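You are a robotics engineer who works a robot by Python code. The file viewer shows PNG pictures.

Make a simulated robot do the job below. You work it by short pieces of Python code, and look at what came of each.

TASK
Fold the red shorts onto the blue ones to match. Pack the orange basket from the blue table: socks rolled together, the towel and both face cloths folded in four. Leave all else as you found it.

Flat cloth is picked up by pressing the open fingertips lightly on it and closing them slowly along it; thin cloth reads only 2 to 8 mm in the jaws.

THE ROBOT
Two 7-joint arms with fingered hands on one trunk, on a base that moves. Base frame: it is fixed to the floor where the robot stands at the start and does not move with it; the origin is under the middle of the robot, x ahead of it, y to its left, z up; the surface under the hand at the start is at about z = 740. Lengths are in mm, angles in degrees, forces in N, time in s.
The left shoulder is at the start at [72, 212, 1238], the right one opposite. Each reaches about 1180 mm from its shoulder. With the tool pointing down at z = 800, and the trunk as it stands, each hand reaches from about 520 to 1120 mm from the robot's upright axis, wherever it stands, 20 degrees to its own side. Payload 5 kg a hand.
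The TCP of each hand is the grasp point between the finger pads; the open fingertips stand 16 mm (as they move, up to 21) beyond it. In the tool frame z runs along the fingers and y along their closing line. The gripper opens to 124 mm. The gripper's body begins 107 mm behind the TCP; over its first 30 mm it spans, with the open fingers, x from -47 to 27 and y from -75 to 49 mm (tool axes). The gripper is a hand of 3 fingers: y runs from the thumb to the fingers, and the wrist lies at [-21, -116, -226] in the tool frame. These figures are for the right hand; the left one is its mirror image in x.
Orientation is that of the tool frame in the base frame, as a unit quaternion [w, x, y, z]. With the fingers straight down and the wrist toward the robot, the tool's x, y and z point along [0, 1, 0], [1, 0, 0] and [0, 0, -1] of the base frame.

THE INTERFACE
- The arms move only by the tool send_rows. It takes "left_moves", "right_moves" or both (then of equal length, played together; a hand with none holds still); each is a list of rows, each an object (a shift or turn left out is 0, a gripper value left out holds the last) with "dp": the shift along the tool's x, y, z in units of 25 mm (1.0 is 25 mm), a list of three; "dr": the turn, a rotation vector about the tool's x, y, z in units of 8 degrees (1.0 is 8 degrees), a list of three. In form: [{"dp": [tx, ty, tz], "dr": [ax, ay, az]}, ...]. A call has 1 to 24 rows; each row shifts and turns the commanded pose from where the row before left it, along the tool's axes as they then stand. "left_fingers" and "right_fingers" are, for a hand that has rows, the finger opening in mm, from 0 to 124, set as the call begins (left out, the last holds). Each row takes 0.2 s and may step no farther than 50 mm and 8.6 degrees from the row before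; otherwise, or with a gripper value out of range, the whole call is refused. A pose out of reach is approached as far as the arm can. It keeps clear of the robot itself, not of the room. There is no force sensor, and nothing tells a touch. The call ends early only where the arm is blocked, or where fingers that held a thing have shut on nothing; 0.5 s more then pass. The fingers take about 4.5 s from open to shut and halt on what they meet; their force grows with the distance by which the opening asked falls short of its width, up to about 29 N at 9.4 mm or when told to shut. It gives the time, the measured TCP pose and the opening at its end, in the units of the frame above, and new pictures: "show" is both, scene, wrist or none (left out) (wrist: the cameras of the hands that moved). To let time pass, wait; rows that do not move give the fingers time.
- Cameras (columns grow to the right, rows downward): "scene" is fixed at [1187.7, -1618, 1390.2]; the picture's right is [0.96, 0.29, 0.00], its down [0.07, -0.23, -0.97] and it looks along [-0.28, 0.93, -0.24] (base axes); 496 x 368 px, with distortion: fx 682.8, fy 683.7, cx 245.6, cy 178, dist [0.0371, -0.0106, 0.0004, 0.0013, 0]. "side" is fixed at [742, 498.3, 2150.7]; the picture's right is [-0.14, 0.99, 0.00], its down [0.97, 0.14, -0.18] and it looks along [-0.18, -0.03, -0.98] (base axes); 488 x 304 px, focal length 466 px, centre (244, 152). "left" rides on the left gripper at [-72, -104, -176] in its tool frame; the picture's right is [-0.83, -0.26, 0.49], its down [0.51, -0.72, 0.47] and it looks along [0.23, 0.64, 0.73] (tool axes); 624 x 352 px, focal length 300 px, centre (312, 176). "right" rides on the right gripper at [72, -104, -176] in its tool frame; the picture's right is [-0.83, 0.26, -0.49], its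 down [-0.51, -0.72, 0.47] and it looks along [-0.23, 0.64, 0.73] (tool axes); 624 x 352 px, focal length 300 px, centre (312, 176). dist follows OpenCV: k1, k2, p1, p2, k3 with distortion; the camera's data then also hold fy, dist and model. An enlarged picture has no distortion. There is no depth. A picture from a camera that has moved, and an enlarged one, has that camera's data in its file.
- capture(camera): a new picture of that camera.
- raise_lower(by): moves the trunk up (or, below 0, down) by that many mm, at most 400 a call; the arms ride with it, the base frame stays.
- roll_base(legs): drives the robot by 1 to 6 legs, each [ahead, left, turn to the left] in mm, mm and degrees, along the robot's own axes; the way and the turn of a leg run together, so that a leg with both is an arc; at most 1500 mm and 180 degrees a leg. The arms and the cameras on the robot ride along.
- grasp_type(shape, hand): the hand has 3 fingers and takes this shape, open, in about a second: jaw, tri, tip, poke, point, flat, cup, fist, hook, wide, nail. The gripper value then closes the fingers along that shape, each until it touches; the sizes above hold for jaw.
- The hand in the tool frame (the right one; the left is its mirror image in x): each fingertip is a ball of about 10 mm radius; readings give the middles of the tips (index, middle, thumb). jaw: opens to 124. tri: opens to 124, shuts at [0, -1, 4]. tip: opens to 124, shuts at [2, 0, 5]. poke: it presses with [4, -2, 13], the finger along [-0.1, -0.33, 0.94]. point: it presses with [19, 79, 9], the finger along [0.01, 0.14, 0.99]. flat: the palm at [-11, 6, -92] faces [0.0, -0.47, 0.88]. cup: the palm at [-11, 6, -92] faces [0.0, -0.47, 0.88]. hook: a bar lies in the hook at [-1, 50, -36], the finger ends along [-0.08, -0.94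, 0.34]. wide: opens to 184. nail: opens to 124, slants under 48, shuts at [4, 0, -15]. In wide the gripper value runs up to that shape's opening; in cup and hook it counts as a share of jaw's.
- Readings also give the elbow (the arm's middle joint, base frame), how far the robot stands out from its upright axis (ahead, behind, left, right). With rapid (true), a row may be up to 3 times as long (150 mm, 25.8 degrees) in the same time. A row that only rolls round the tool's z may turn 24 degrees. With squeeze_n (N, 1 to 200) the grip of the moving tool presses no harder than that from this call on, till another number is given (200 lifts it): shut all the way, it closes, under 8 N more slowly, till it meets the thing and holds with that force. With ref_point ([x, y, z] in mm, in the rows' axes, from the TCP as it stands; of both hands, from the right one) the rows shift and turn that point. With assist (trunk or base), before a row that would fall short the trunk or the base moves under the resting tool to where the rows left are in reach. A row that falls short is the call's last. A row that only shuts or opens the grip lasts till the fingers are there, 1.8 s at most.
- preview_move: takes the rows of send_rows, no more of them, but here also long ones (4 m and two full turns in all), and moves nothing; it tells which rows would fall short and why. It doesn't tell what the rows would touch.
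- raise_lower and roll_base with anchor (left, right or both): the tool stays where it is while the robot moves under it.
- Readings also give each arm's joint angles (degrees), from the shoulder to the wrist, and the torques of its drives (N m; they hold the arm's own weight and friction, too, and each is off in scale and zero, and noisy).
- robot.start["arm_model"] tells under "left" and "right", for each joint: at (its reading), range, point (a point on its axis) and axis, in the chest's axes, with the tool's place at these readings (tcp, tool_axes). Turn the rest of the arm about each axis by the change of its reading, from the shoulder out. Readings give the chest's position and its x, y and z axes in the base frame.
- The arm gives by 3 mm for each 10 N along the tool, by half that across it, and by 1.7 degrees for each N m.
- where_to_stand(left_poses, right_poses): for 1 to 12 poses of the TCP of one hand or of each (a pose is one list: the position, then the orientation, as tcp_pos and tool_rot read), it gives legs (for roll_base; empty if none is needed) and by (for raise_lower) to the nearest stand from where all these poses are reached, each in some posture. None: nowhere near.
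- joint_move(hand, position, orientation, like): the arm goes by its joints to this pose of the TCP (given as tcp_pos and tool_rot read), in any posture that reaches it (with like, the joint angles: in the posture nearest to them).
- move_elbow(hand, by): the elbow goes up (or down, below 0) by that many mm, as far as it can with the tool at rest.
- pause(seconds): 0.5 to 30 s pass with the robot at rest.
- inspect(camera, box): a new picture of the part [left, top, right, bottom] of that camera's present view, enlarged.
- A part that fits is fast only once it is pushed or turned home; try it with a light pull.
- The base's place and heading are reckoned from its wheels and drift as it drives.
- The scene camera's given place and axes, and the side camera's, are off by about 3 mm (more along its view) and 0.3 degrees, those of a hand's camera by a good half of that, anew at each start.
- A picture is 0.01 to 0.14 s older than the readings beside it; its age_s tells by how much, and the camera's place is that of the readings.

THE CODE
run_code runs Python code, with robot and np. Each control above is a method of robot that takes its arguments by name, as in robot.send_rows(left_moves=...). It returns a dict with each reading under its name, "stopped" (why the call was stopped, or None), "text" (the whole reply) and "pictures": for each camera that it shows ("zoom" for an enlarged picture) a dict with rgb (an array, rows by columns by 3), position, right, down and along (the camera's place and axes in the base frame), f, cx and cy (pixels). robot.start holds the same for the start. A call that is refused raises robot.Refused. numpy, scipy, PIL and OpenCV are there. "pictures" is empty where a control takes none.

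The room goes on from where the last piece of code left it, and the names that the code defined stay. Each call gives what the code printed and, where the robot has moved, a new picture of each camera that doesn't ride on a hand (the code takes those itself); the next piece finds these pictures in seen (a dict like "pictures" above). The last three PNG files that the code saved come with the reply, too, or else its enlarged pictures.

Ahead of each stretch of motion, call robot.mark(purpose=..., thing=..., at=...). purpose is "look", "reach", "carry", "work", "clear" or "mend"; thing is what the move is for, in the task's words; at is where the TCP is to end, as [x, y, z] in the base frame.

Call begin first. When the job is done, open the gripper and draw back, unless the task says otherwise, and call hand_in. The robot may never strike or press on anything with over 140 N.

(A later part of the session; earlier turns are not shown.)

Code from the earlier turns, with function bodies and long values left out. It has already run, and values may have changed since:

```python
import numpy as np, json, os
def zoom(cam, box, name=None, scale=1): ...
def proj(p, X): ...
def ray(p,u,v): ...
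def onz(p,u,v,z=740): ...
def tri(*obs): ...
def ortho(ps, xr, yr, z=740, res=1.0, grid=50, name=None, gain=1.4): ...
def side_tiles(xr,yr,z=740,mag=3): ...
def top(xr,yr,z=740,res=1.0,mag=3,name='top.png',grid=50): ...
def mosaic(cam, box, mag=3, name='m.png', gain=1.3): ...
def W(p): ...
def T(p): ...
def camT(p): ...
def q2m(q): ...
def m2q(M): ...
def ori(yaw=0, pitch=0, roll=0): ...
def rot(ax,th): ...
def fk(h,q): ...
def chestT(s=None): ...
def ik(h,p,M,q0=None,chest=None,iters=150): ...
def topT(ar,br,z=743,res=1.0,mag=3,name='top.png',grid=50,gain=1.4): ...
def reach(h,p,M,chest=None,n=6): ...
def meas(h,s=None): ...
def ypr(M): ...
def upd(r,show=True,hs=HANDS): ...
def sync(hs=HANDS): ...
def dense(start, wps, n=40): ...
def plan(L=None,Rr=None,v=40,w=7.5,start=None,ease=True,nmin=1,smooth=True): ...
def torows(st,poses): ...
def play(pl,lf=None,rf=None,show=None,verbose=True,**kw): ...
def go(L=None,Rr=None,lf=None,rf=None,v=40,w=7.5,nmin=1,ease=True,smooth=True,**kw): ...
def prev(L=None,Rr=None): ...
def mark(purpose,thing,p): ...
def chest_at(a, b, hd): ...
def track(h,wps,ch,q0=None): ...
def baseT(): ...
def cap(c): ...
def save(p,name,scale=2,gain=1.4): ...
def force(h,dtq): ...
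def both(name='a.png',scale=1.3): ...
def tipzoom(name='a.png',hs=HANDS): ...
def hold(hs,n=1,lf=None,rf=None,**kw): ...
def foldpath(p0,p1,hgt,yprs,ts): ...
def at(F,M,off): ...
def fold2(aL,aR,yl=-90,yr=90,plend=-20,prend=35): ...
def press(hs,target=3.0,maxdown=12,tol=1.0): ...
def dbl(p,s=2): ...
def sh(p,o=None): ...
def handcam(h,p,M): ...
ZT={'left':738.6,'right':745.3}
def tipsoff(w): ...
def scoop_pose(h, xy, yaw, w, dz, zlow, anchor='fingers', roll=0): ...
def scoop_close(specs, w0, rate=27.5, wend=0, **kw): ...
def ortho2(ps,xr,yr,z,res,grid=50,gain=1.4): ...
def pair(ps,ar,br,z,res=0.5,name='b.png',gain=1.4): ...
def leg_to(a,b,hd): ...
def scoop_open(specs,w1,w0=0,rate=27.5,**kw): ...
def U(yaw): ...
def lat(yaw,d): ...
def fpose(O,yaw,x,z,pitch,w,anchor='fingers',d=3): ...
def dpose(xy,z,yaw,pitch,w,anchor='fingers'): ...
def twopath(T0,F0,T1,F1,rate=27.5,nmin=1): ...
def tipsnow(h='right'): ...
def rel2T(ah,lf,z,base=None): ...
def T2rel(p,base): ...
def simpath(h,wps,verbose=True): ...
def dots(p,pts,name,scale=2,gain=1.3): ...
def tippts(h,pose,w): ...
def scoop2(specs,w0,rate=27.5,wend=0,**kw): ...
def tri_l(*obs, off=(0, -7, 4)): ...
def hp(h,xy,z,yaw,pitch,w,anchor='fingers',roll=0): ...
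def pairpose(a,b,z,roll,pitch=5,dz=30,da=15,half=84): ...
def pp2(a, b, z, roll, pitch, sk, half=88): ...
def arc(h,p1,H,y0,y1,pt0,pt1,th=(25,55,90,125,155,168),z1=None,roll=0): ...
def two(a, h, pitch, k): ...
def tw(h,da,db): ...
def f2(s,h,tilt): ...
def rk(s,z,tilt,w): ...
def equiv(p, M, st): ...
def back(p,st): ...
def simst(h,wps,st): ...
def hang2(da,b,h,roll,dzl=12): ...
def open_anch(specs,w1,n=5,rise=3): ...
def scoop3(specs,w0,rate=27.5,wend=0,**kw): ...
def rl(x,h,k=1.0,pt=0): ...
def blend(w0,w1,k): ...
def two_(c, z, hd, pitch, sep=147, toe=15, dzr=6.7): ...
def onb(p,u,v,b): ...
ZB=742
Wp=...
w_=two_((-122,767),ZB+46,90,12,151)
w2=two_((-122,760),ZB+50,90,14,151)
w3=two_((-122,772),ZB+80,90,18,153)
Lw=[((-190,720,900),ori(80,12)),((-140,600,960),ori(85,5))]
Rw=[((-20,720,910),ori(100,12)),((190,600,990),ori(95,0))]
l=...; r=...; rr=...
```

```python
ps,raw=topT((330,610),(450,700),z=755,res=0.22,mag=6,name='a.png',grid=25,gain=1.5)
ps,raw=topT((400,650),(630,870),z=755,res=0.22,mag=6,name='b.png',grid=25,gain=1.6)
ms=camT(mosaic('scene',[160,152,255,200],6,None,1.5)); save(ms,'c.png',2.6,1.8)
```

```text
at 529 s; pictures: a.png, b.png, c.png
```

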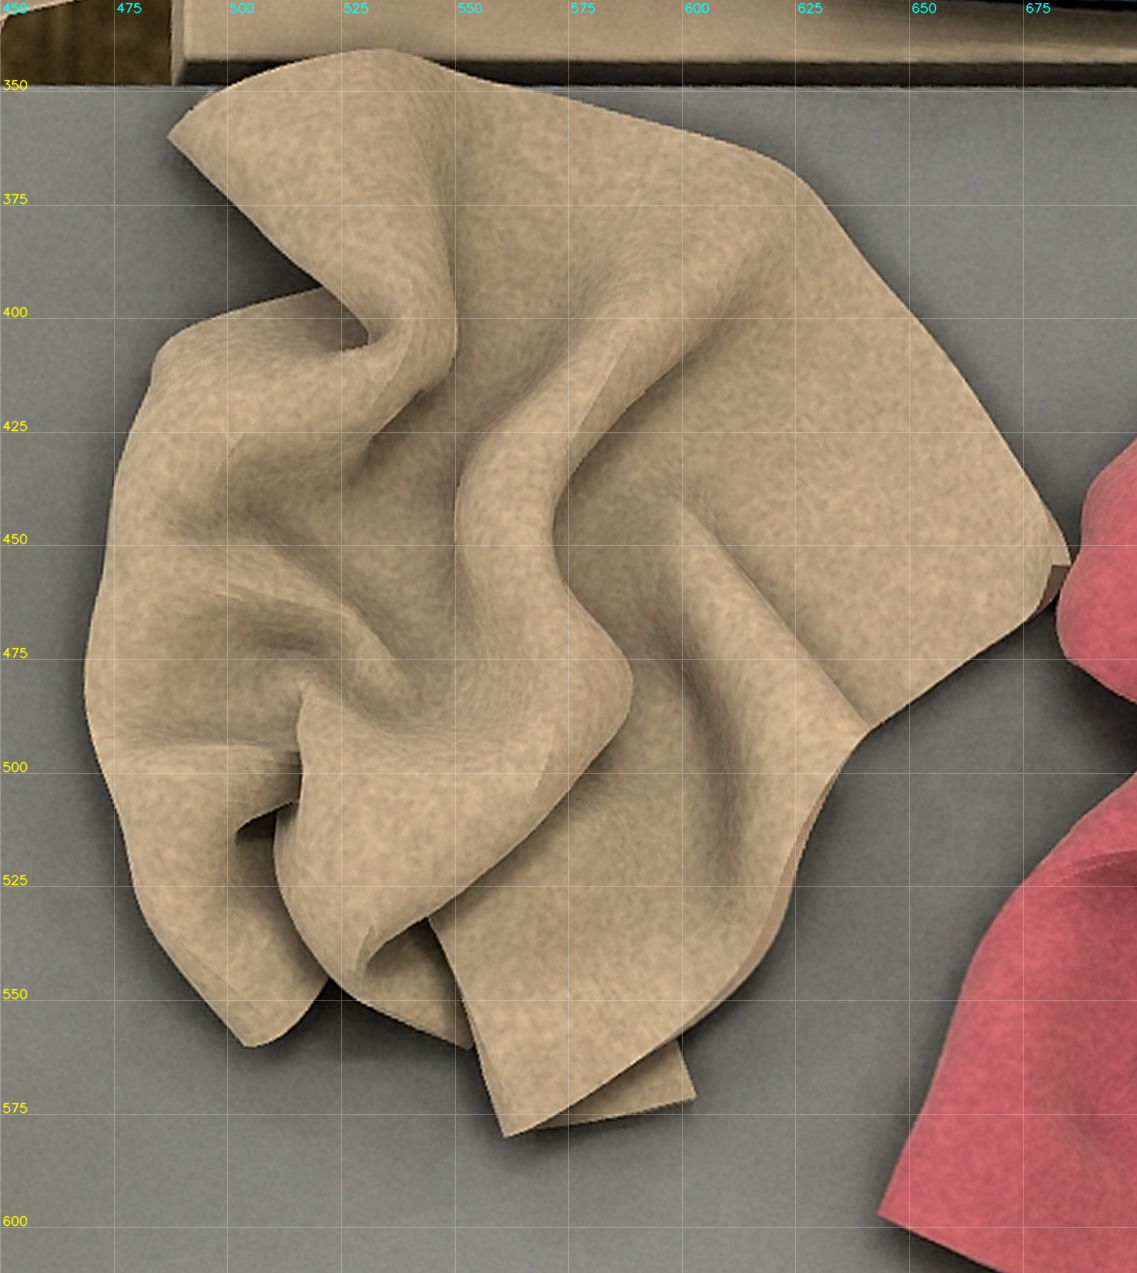

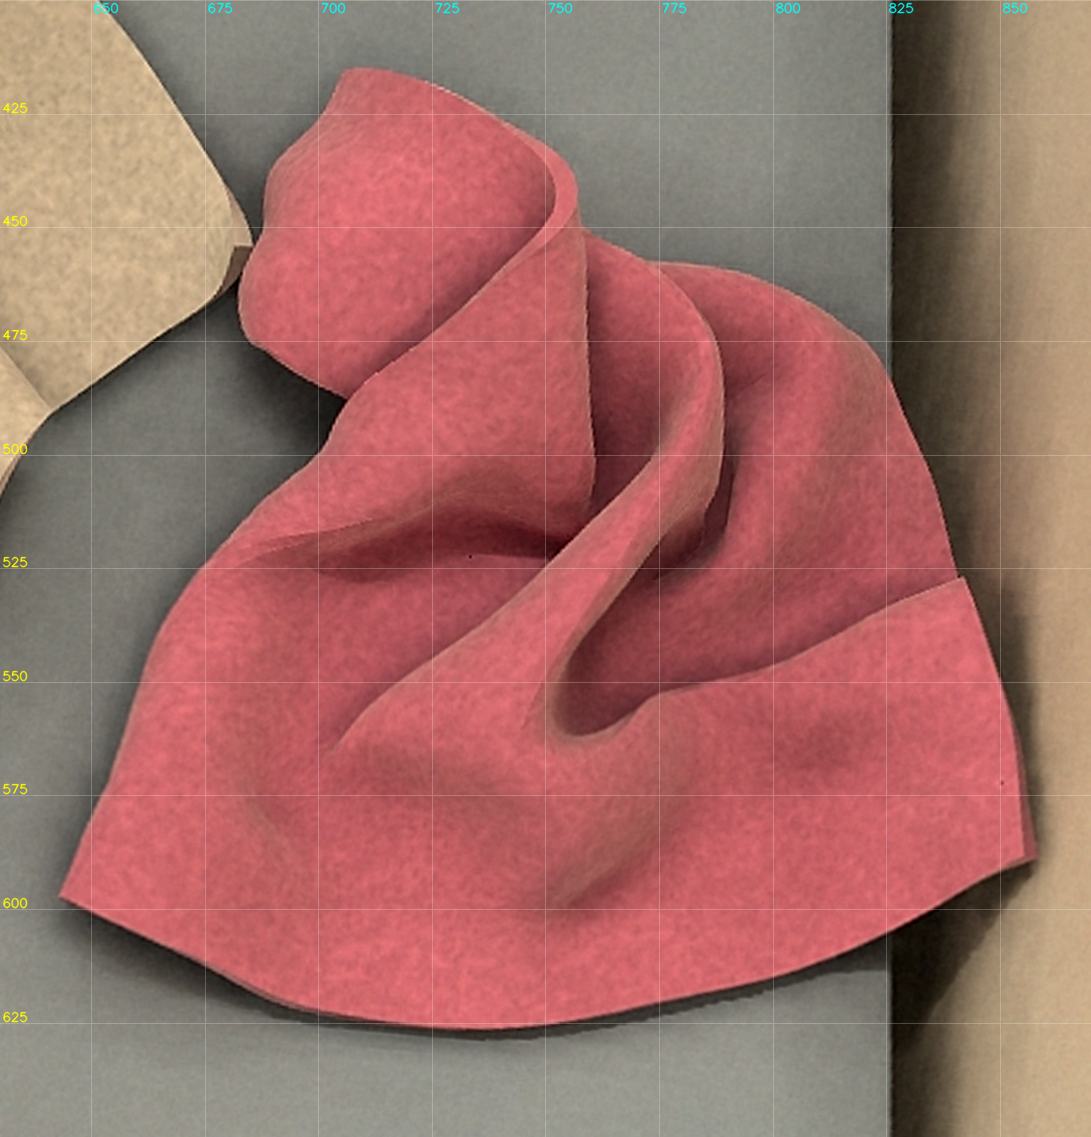

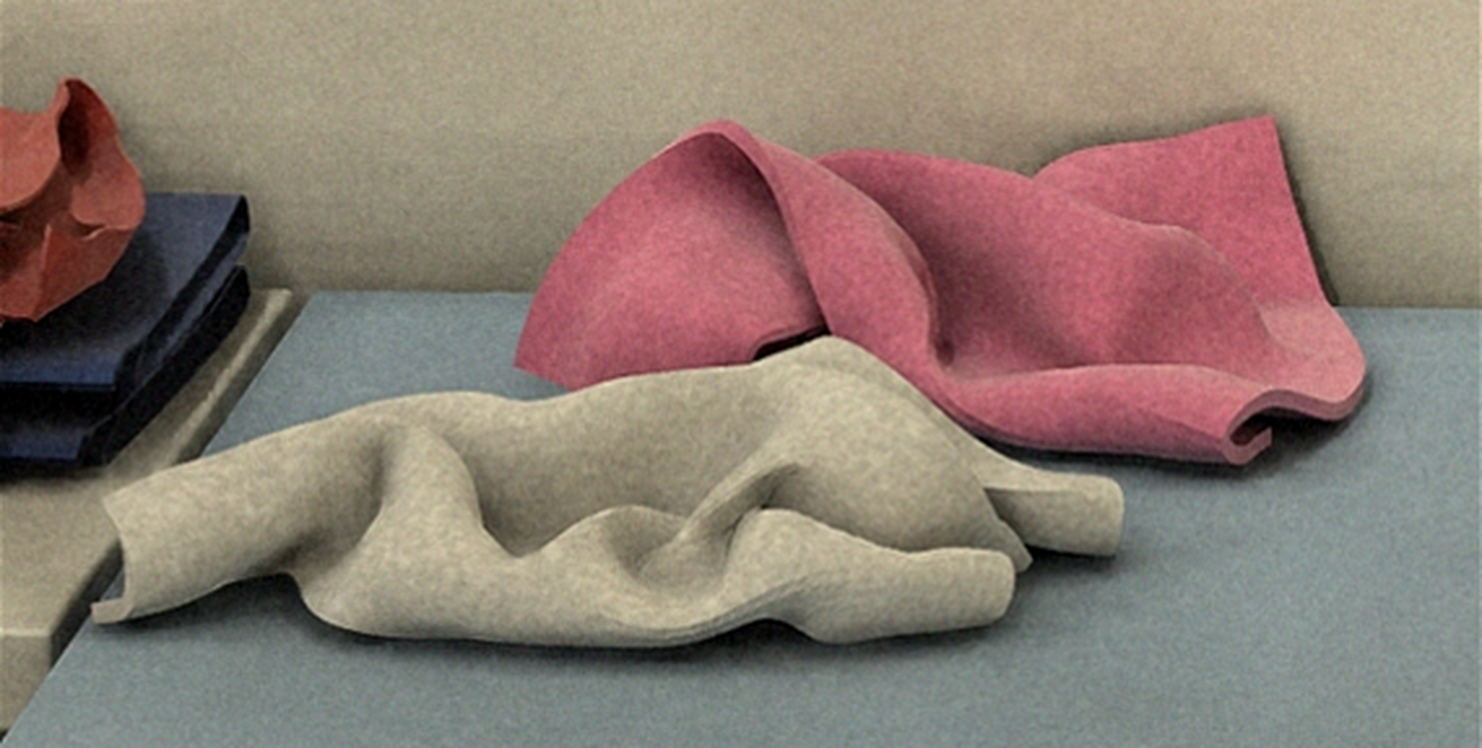

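```python
for st in ((60,80,35),(60,80,42)):
    print(st)
    o,E=simst('right',[((580,560,900),ori(55,0)),((572,660,760),ori(67,0)),((800,640,800),ori(70,0)),((860,470,790),ori(95,0))],st)
    o,E=simst('left',[((500,560,950),ori(30,0)),((710,690,755),ori(25,0))],st); print(E[:,1].max())
    o,E=simst('left',[((400,560,950),ori(30,0)),((455,660,755),ori(40,0)),((400,770,800),ori(35,0))],st); print(E[:,1].max())
    o,E=simst('right',[((580,560,900),ori(55,0)),((530,630,760),ori(45,0))],st)
```

```text
(60, 80, 35)
right maxerr 0 end elbow [ 600.   28. 1077.] q [ 68.  20. -47.  49.  75. -60. -52.]
left maxerr 0 end elbow [ 162.  581. 1021.] q [ 59.  20. -46.  64.  28. -53.  22.]
645.2358847823332
left maxerr 0 end elbow [-144.  657. 1067.] q [ 35.  54. -35. 102.  33. -56.  37.]
656.5419784593158
right maxerr 0 end elbow [456.  91. 960.] q [ 51.   5. -59.  82.   5. -72.  49.]
(60, 80, 42)
right maxerr 0 end elbow [ 621.   10. 1071.] q [ 63.  30. -45.  57.  76. -58. -48.]
left maxerr 0 end elbow [ 168.  558. 1031.] q [ 62.  12. -50.  57.  29. -51.  19.]
621.2448166316829
left maxerr 0 end elbow [-140.  630. 1039.] q [ 42.  46. -40.  99.  33. -59.  32.]
629.7185487572044
right maxerr 0 end elbow [476.  91. 954.] q [ 49.  11. -54.  86.   5. -74.  51.]
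at 529 s; pictures: none, as the robot has not moved
```

```python
mark('reach','pink face cloth',(572,660,762))
r=robot.roll_base(legs=[leg_to(60,80,38)]); upd(r); sync(); print(baseT())
l,rr=both('a.png',1.5)
pair([l,rr],[330,680],[450,880],[ZT['left']+12,ZT['right']+12],0.55,'b.png')
```

```text
L p=[389.1 568.6 960.3] ypr=[30.6  5.1  0.2] err=[529.1 -31.4   0.3] w=43.1 tips=[[-9.2, 32.4, 5.3], [16.4, 31.7, 5.3], [-0.5, -34.1, 4.6]] elb=[-145.  639. 1046.]
R p=[581.5 300.8 989.8] ypr=[40.7 -0.1  0.1] err=[ 391.5 -299.2   -0.2] w=44.3 tips=[[7.9, 32.4, 4.6], [-14.7, 31.5, 5.2], [0.4, -32.7, 3.5]] elb=[ 552. -186. 1021.]
t 532.5 stopped: None
[56.6 82.9 37.8]
at 532 s; pictures: scene, side, a.png, b.png
```

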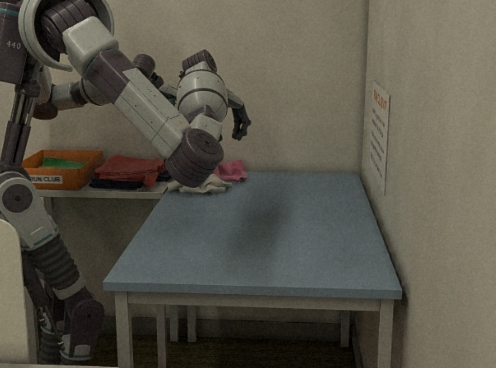

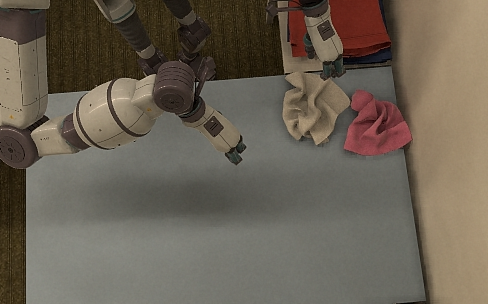

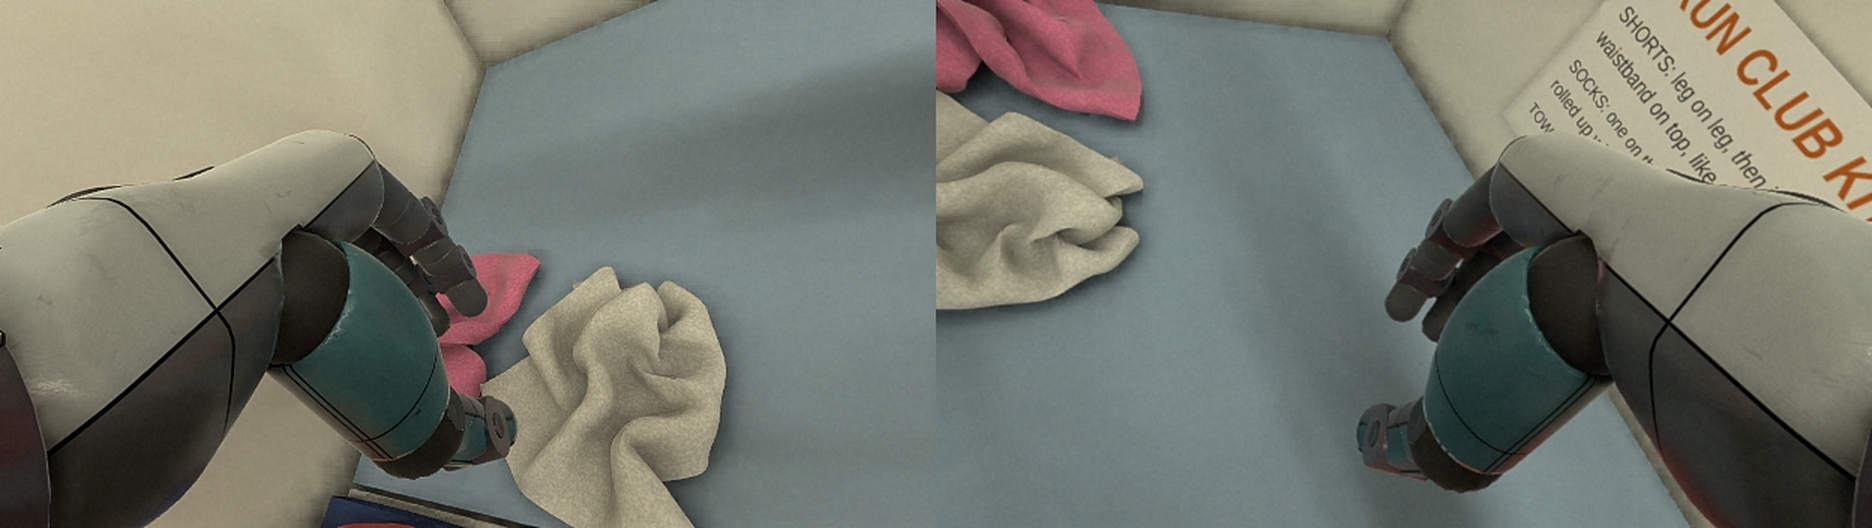

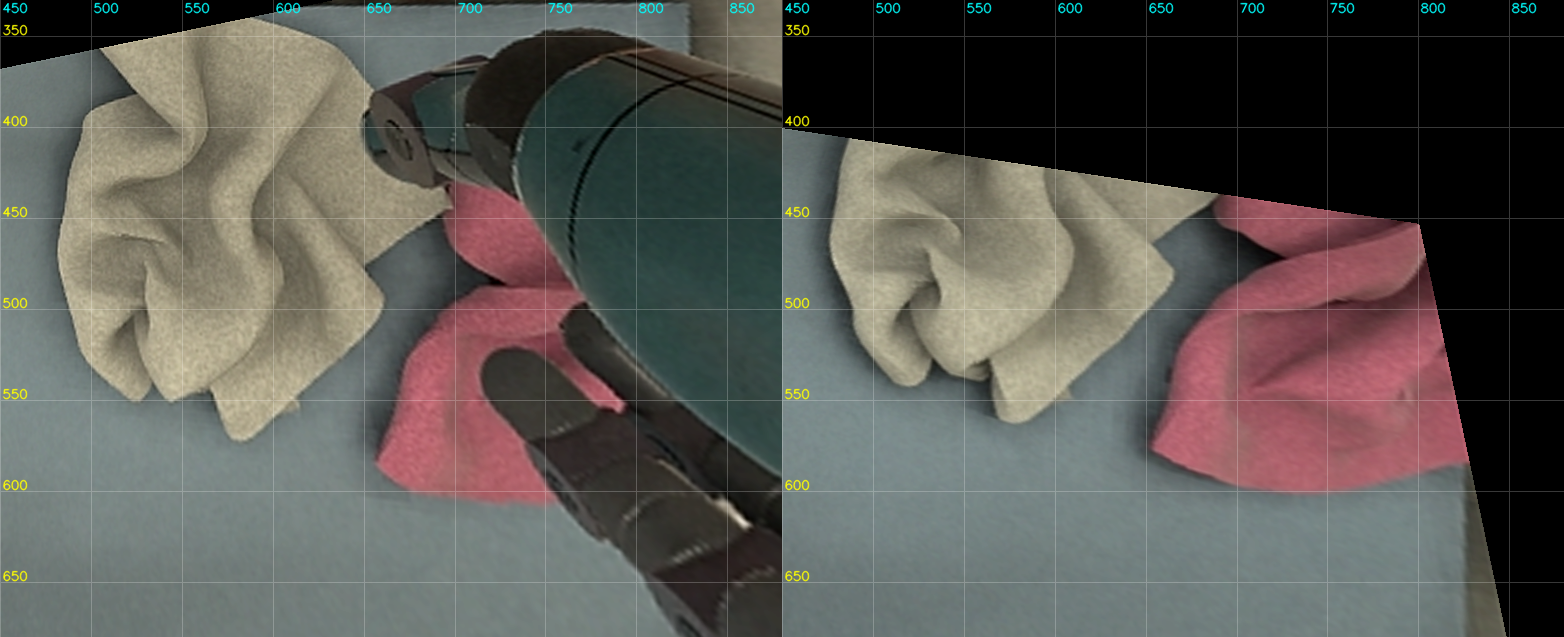

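```python
xyR=np.array([562,672.])
preR=scoop_pose('right',xyR,72,44,4,ZT['right']+55,'mid')
Rw=[((575,540,900),ori(58,2)),preR]; Lw=[((330,600,960),ori(32,5)),((290,625,955),ori(34,5))]
r=prev(Lw,Rw)
if 'short' not in r['text']:
    r=go(L=Lw,Rr=Rw,rf=44,v=36)
    l,rr=both('a.png',1.5)
    pair([rr],[460,660],[580,800],[ZT['right']+12],0.25,'b.png')
    print(tippts('right',preR,44).round())
```

```text
every row is in reach
left fingertips at the last pose, as now bent (base frame): [[171.0, 692.0, 953.0], [152.0, 709.0, 953.0], [119.0, 650.0, 948.0]]
right fingertips at the last pose, as now bent (base frame): [[391.0, 815.0, 814.0], [414.0, 813.0, 814.0], [393.0, 749.0, 811.0]]
L p=[290.4 625.1 955.1] ypr=[33.6  5.   0.1] err=[0.4 0.1 0.1] w=43.1 tips=[[-9.2, 32.4, 5.3], [16.4, 31.7, 5.3], [-0.5, -34.1, 4.6]] elb=[-269.  650. 1147.]
R p=[562.  672.3 816.5] ypr=[71.9  4.6  0.2] err=[-0.1 -0.1 -0.1] w=44.3 tips=[[7.9, 32.4, 4.6], [-14.7, 31.5, 5.2], [0.4, -32.7, 3.5]] elb=[ 513.   97. 1000.]
t 535.5 stopped: None
[[564. 705. 814.]
 [587. 698. 814.]
 [552. 641. 810.]]
at 536 s; pictures: scene, side, a.png, b.png
```

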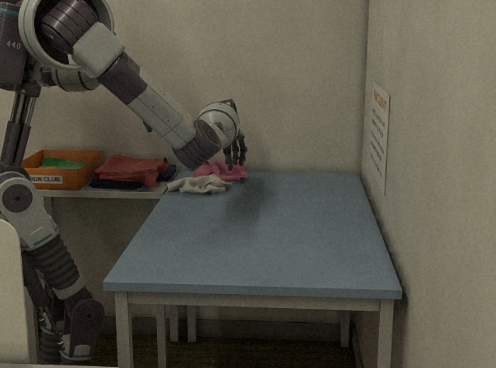

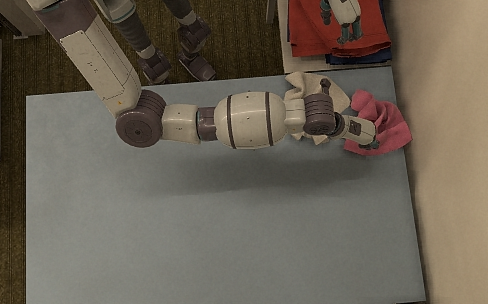

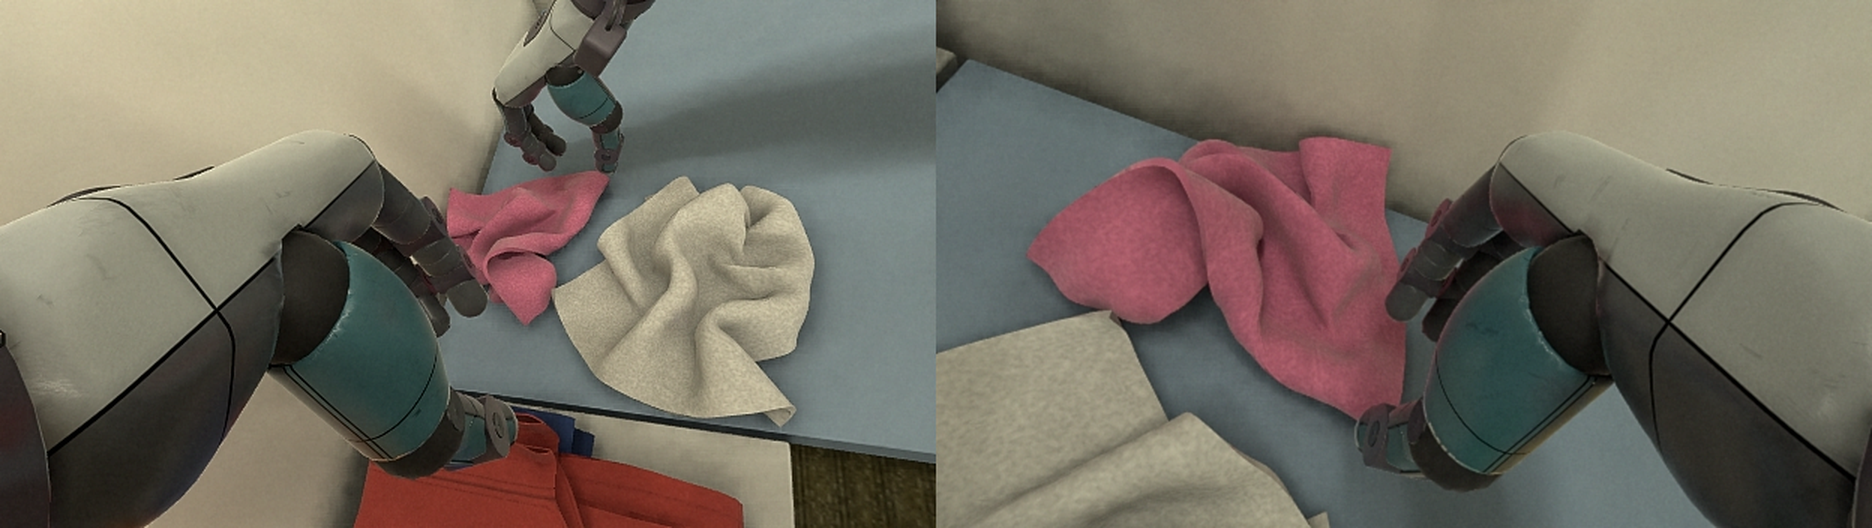

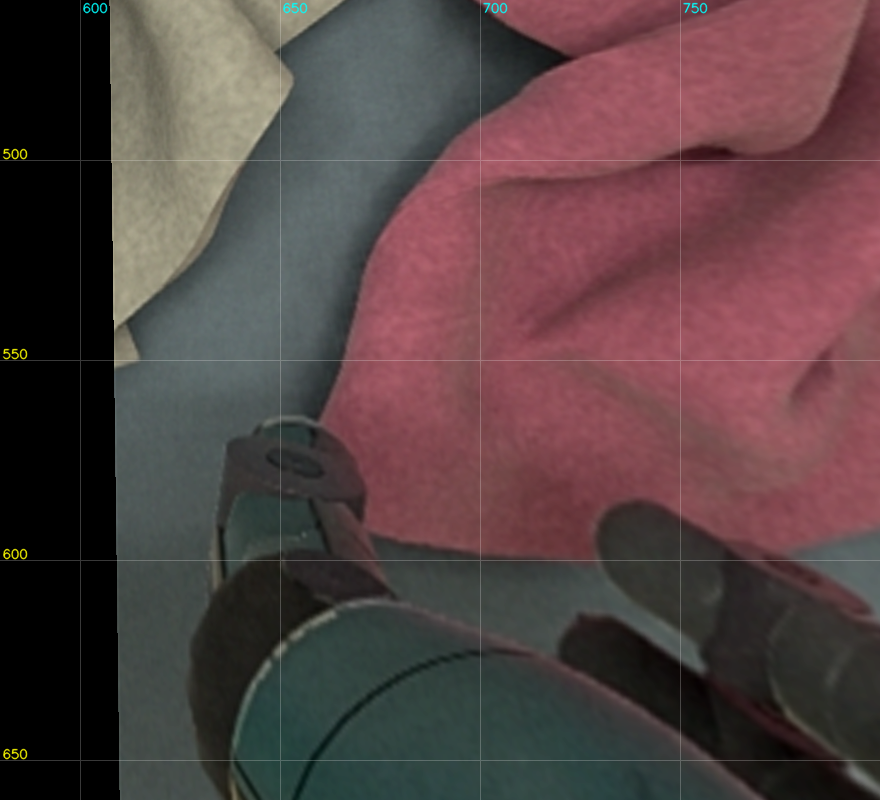

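```python
xyR=np.array([562,678.])
g=scoop_pose('right',xyR,72,44,5,ZT['right']-1,'mid')
r=go(Rr=[(g[0]+[0,0,22],g[1]),g],v=20)
r=scoop2({'right':dict(xy=xyR,yaw=72,dz=5,dz1=2,zlow=ZT['right']-1,zlow1=ZT['right']-0.5,anchor='mid')},44,verbose=False)
r=hold(['right'],1,rf=0)
mark('work','pink face cloth',(850,470,790))
r=go(Rr=[((572,680,800),ori(72,3)),((625,680,830),ori(70,0))],v=22)
l,rr=both('a.png',1.5)
ms=camT(mosaic('scene',[165,135,275,200],6,None,1.5)); save(ms,'c.png',2.0,1.8)
```

```text
R p=[562.2 678.5 763.7] ypr=[72.1  5.6  0.1] err=[0.1 0.2 2.6] w=45.0 tips=[[7.9, 32.4, 4.6], [-14.7, 31.5, 5.2], [0.4, -32.7, 3.5]] elb=[496. 101. 986.]
t 536.8 stopped: None
R p=[562.3 678.6 764.5] ypr=[71.9  9.6  0.2] err=[0.3 0.6 4.4] w=0.0 tips=[[9.8, 6.3, 6.3], [-16.2, 6.6, 5.3], [0.3, -13.5, 3.2]] elb=[491.  87. 977.]
t 539.7 stopped: None
R p=[624.5 679.8 829. ] ypr=[69.8  0.1 -0.1] err=[-0.5 -0.2 -1. ] w=0.0 tips=[[9.9, 5.7, 6.4], [-15.9, 6.1, 3.7], [0.3, -13.5, 3.2]] elb=[ 531.  127. 1032.]
t 542.3 stopped: None
at 542 s; pictures: scene, side, a.png, c.png
```

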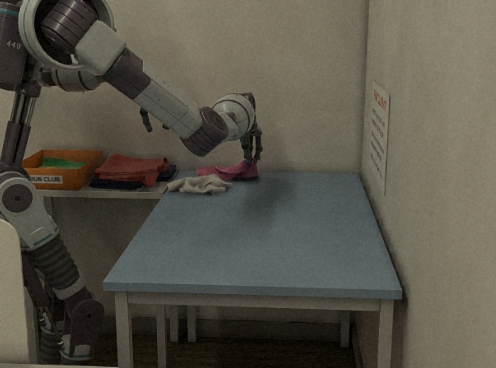

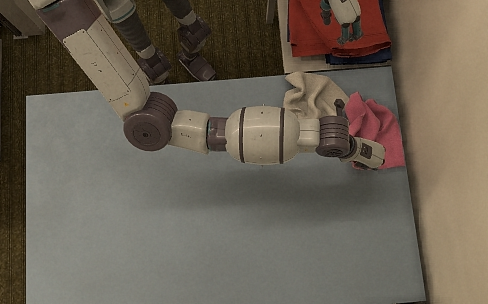

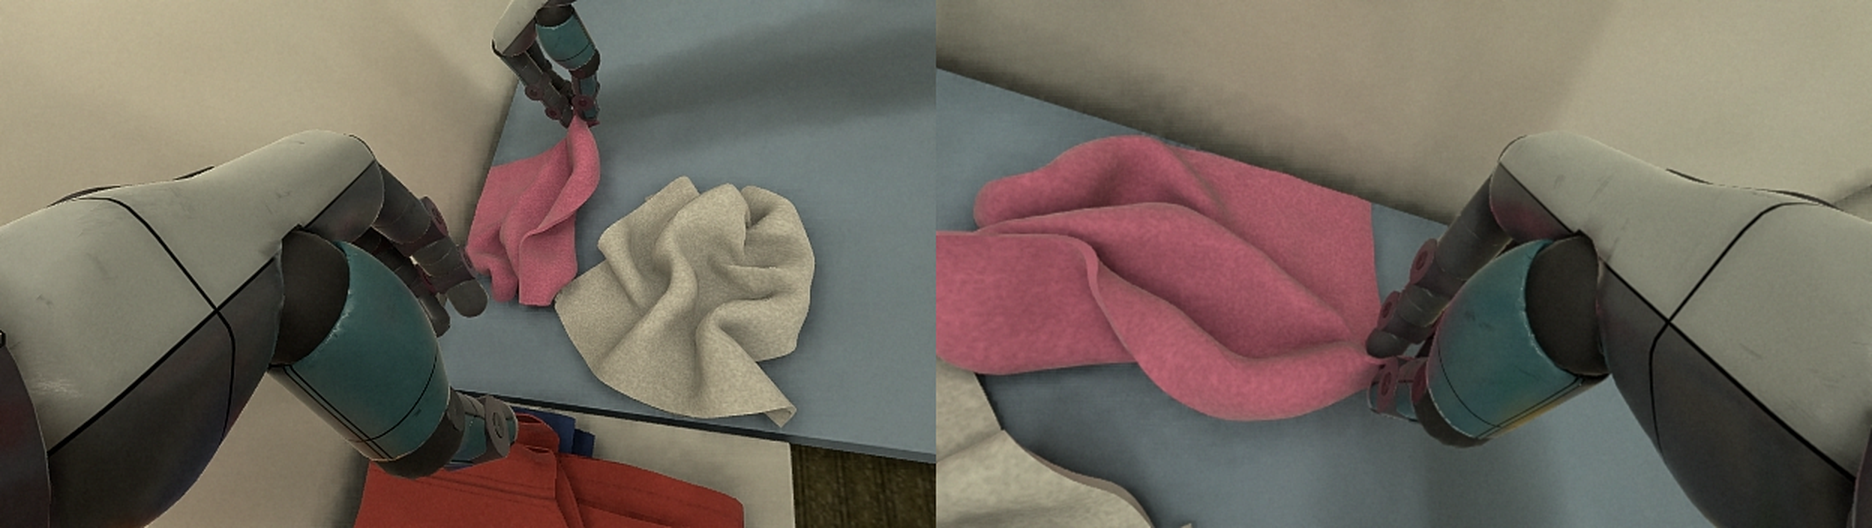

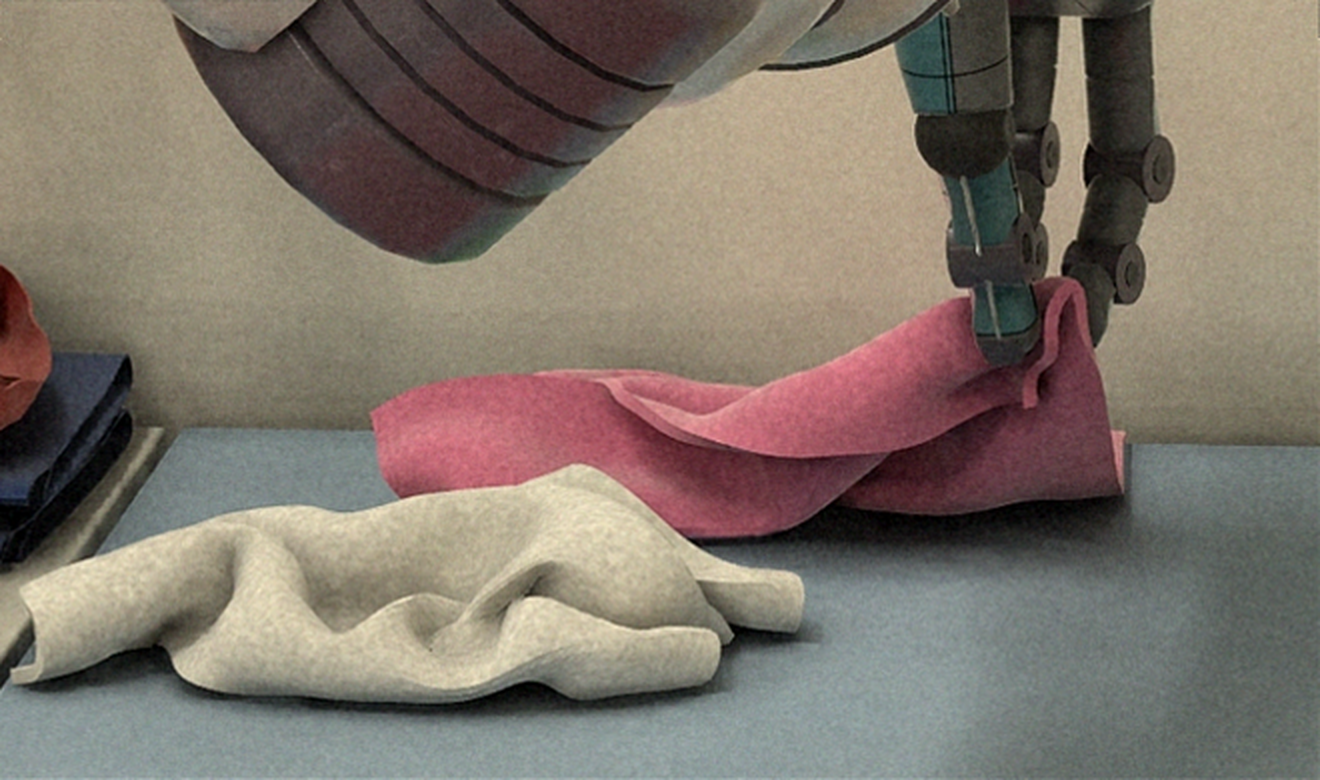

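```python
Rw=[((720,668,815),ori(72,0)),((805,610,803),ori(82,0)),((850,500,795),ori(95,0))]
r=prev(Rr=Rw)
if 'short' not in r['text']:
    r=go(Rr=Rw,v=28)
    l,rr=both('a.png',1.5)
    ps,raw=topT((520,900),(440,840),z=750,res=0.4,mag=4,name='b.png')
    ms=camT(mosaic('scene',[195,145,335,215],6,None,1.5)); save(ms,'c.png',1.6,1.8)
```

```text
every row is in reach
right fingertips at the last pose, as now bent (base frame): [[704.0, 681.0, 789.0], [729.0, 689.0, 790.0], [720.0, 665.0, 791.0]]
R p=[849.8 500.5 794.4] ypr=[94.8  0.2 -0.1] err=[-0.2  0.5 -0.6] w=0.0 tips=[[9.9, 5.7, 6.4], [-15.9, 3.4, 3.7], [1.3, -13.9, 3.5]] elb=[ 600.   47. 1076.]
t 545.3 stopped: None
at 545 s; pictures: scene, side, a.png, b.png, c.png
```

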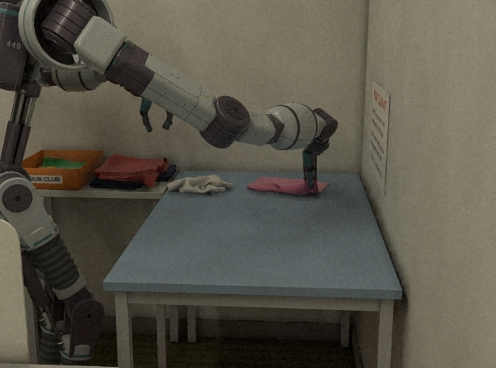

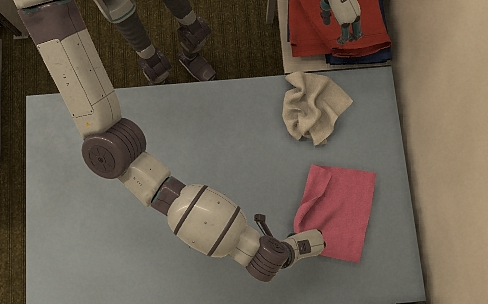

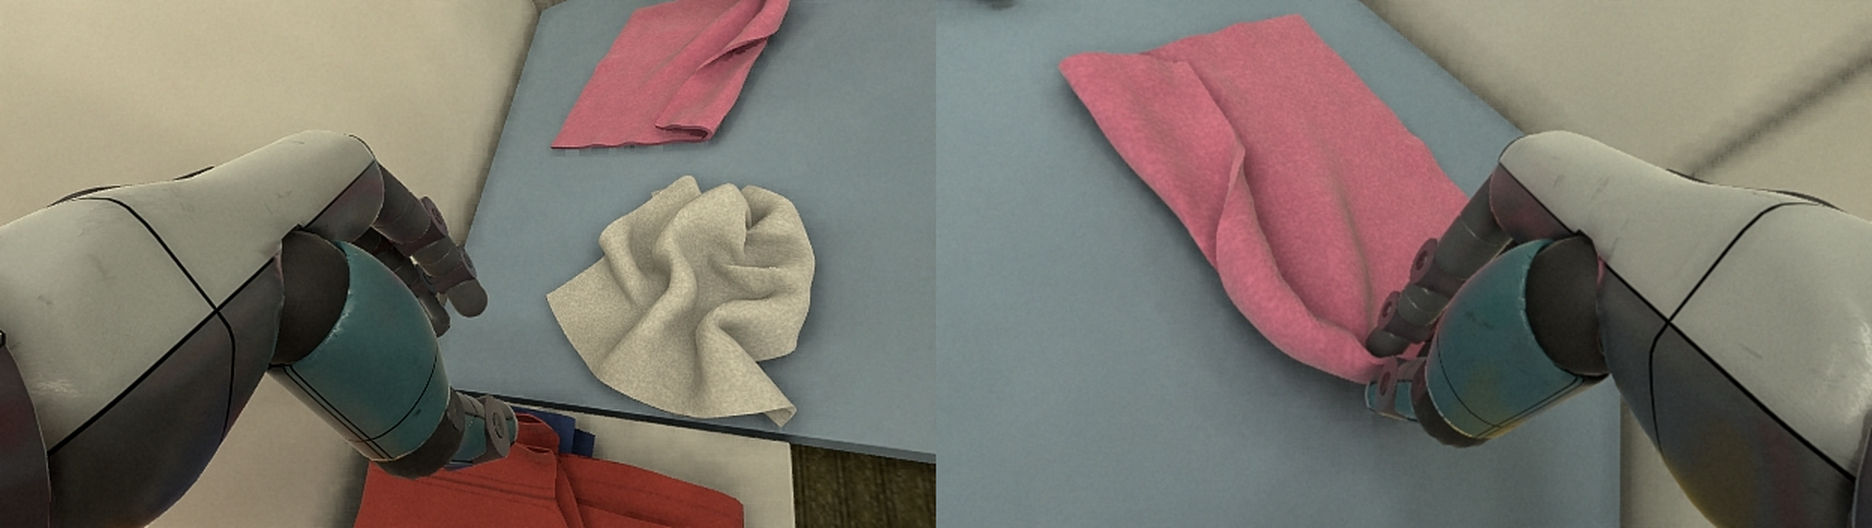

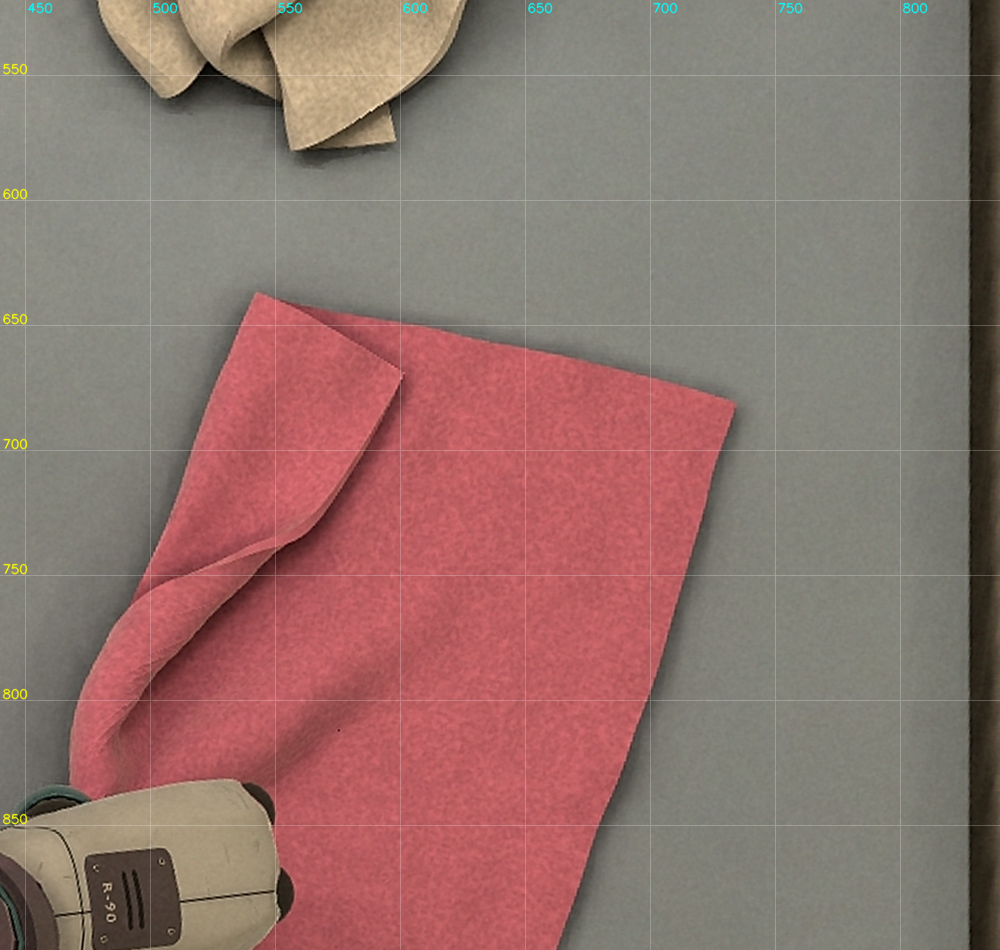

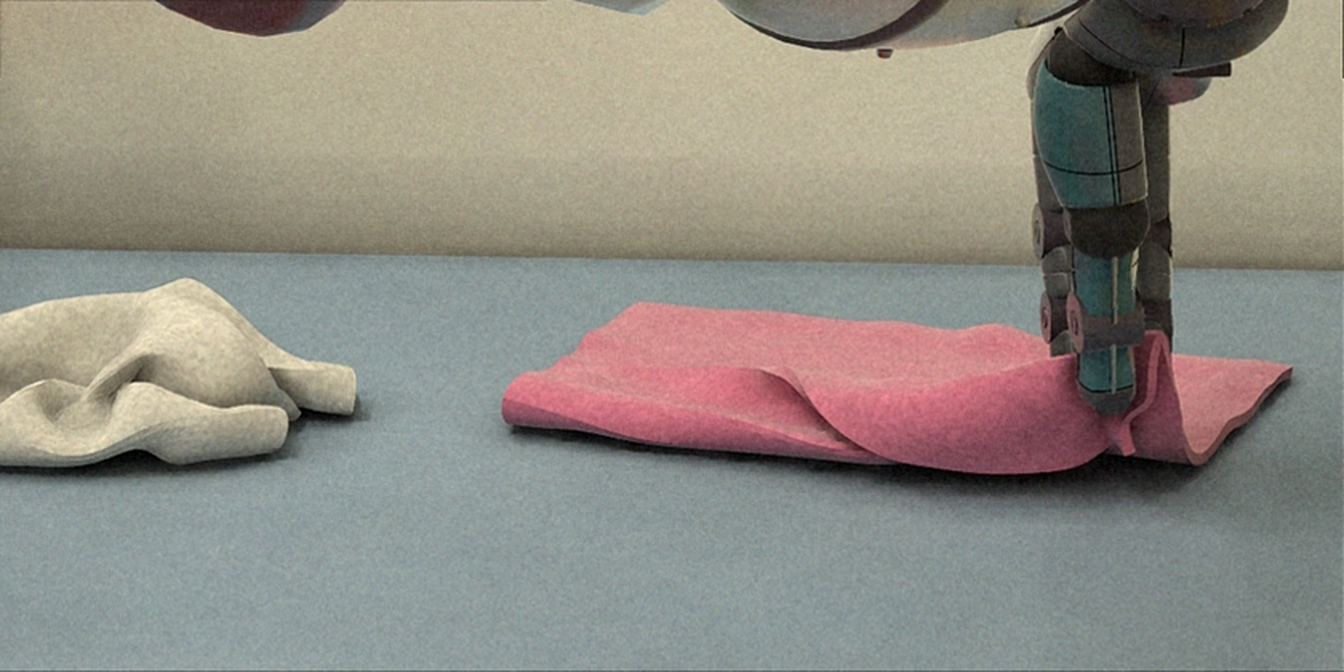

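```python
for yw in (60,45,30):
    o=simpath('left',[((520,590,900),ori(45,3)),((672,590,765),ori(yw,0))]); 
for hd,P3 in ((71,(548,352)),(56,(560,380)),(45,(575,400))):
    f=np.array([np.cos(np.radians(hd)),np.sin(np.radians(hd))]); rgt=np.array([f[1],-f[0]]); P3=np.array(P3,float)
    print(hd,'P4',(P3+275*f).round(),'P2',(P3+275*f+275*rgt).round())
    o=simpath('left',[((672,590,765),ori(50,0)),((*(P3+35*f+35*rgt),760),ori(hd-15,0))])
    o=simpath('left',[((672,590,765),ori(50,0)),((*(P3+35*f+35*rgt),760),ori(hd-15,0)),((*(P3+230*f+35*rgt),770),ori(hd-15,15))])
    o=simpath('right',[((*(P3+35*f+250*rgt),770),ori(hd+10,0)),((*(P3+230*f+250*rgt),775),ori(hd+10,5))])
zr=camT(zoom('right',[70,10,270,122])); save(zr,'a.png',2,1.4)
zl=camT(zoom('left',[400,0,560,110])); save(zl,'b.png',2,1.4)
ps,raw=topT((620,960),(440,760),z=750,res=0.35,mag=6,name='c.png')
```

```text
left maxerr 0 elbow max b 647 min z 969 end elbow [153. 510. 970.] q [ 52.  11. -47.  78.  -0. -80.  65.]
left maxerr 0 elbow max b 647 min z 975 end elbow [132. 533. 976.] q [ 52.  15. -48.  80.   7. -72.  52.]
left maxerr 0 elbow max b 647 min z 984 end elbow [118. 556. 986.] q [ 53.  19. -49.  80.  17. -64.  38.]
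71 P4 [638. 612.] P2 [898. 522.]
left maxerr 0 elbow max b 646 min z 905 end elbow [ 96. 424. 905.] q [ 38.   8. -54.  98. -13. -93.  70.]
left maxerr 0 elbow max b 646 min z 907 end elbow [106. 499. 943.] q [ 46.  14. -52.  87. -17. -76.  71.]
right maxerr 0 elbow max b 21 min z 1031 end elbow [ 588.    5. 1046.] q [ 61.  24. -43.  57.  67. -49. -35.]
56 P4 [714. 608.] P2 [942. 454.]
left maxerr 0 elbow max b 646 min z 918 end elbow [ 89. 461. 918.] q [ 41.  12. -54.  98.  -4. -84.  59.]
left maxerr 0 elbow max b 646 min z 918 end elbow [135. 507. 960.] q [ 50.  13. -52.  81.  -9. -62.  60.]
right maxerr 0 elbow max b 18 min z 1028 end elbow [ 588.  -47. 1038.] q [ 58.  29. -41.  64.  56. -46. -15.]
45 P4 [769. 594.] P2 [964. 400.]
left maxerr 0 elbow max b 646 min z 930 end elbow [ 92. 485. 930.] q [ 43.  14. -55.  97.   3. -76.  49.]
left maxerr 0 elbow max b 646 min z 930 end elbow [163. 507. 974.] q [ 53.  11. -53.  74.  -2. -53.  50.]
right maxerr 0 elbow max b 17 min z 1024 end elbow [ 582.  -84. 1031.] q [ 54.  33. -39.  69.  46. -46.   0.]
at 545 s; pictures: a.png, b.png, c.png
```

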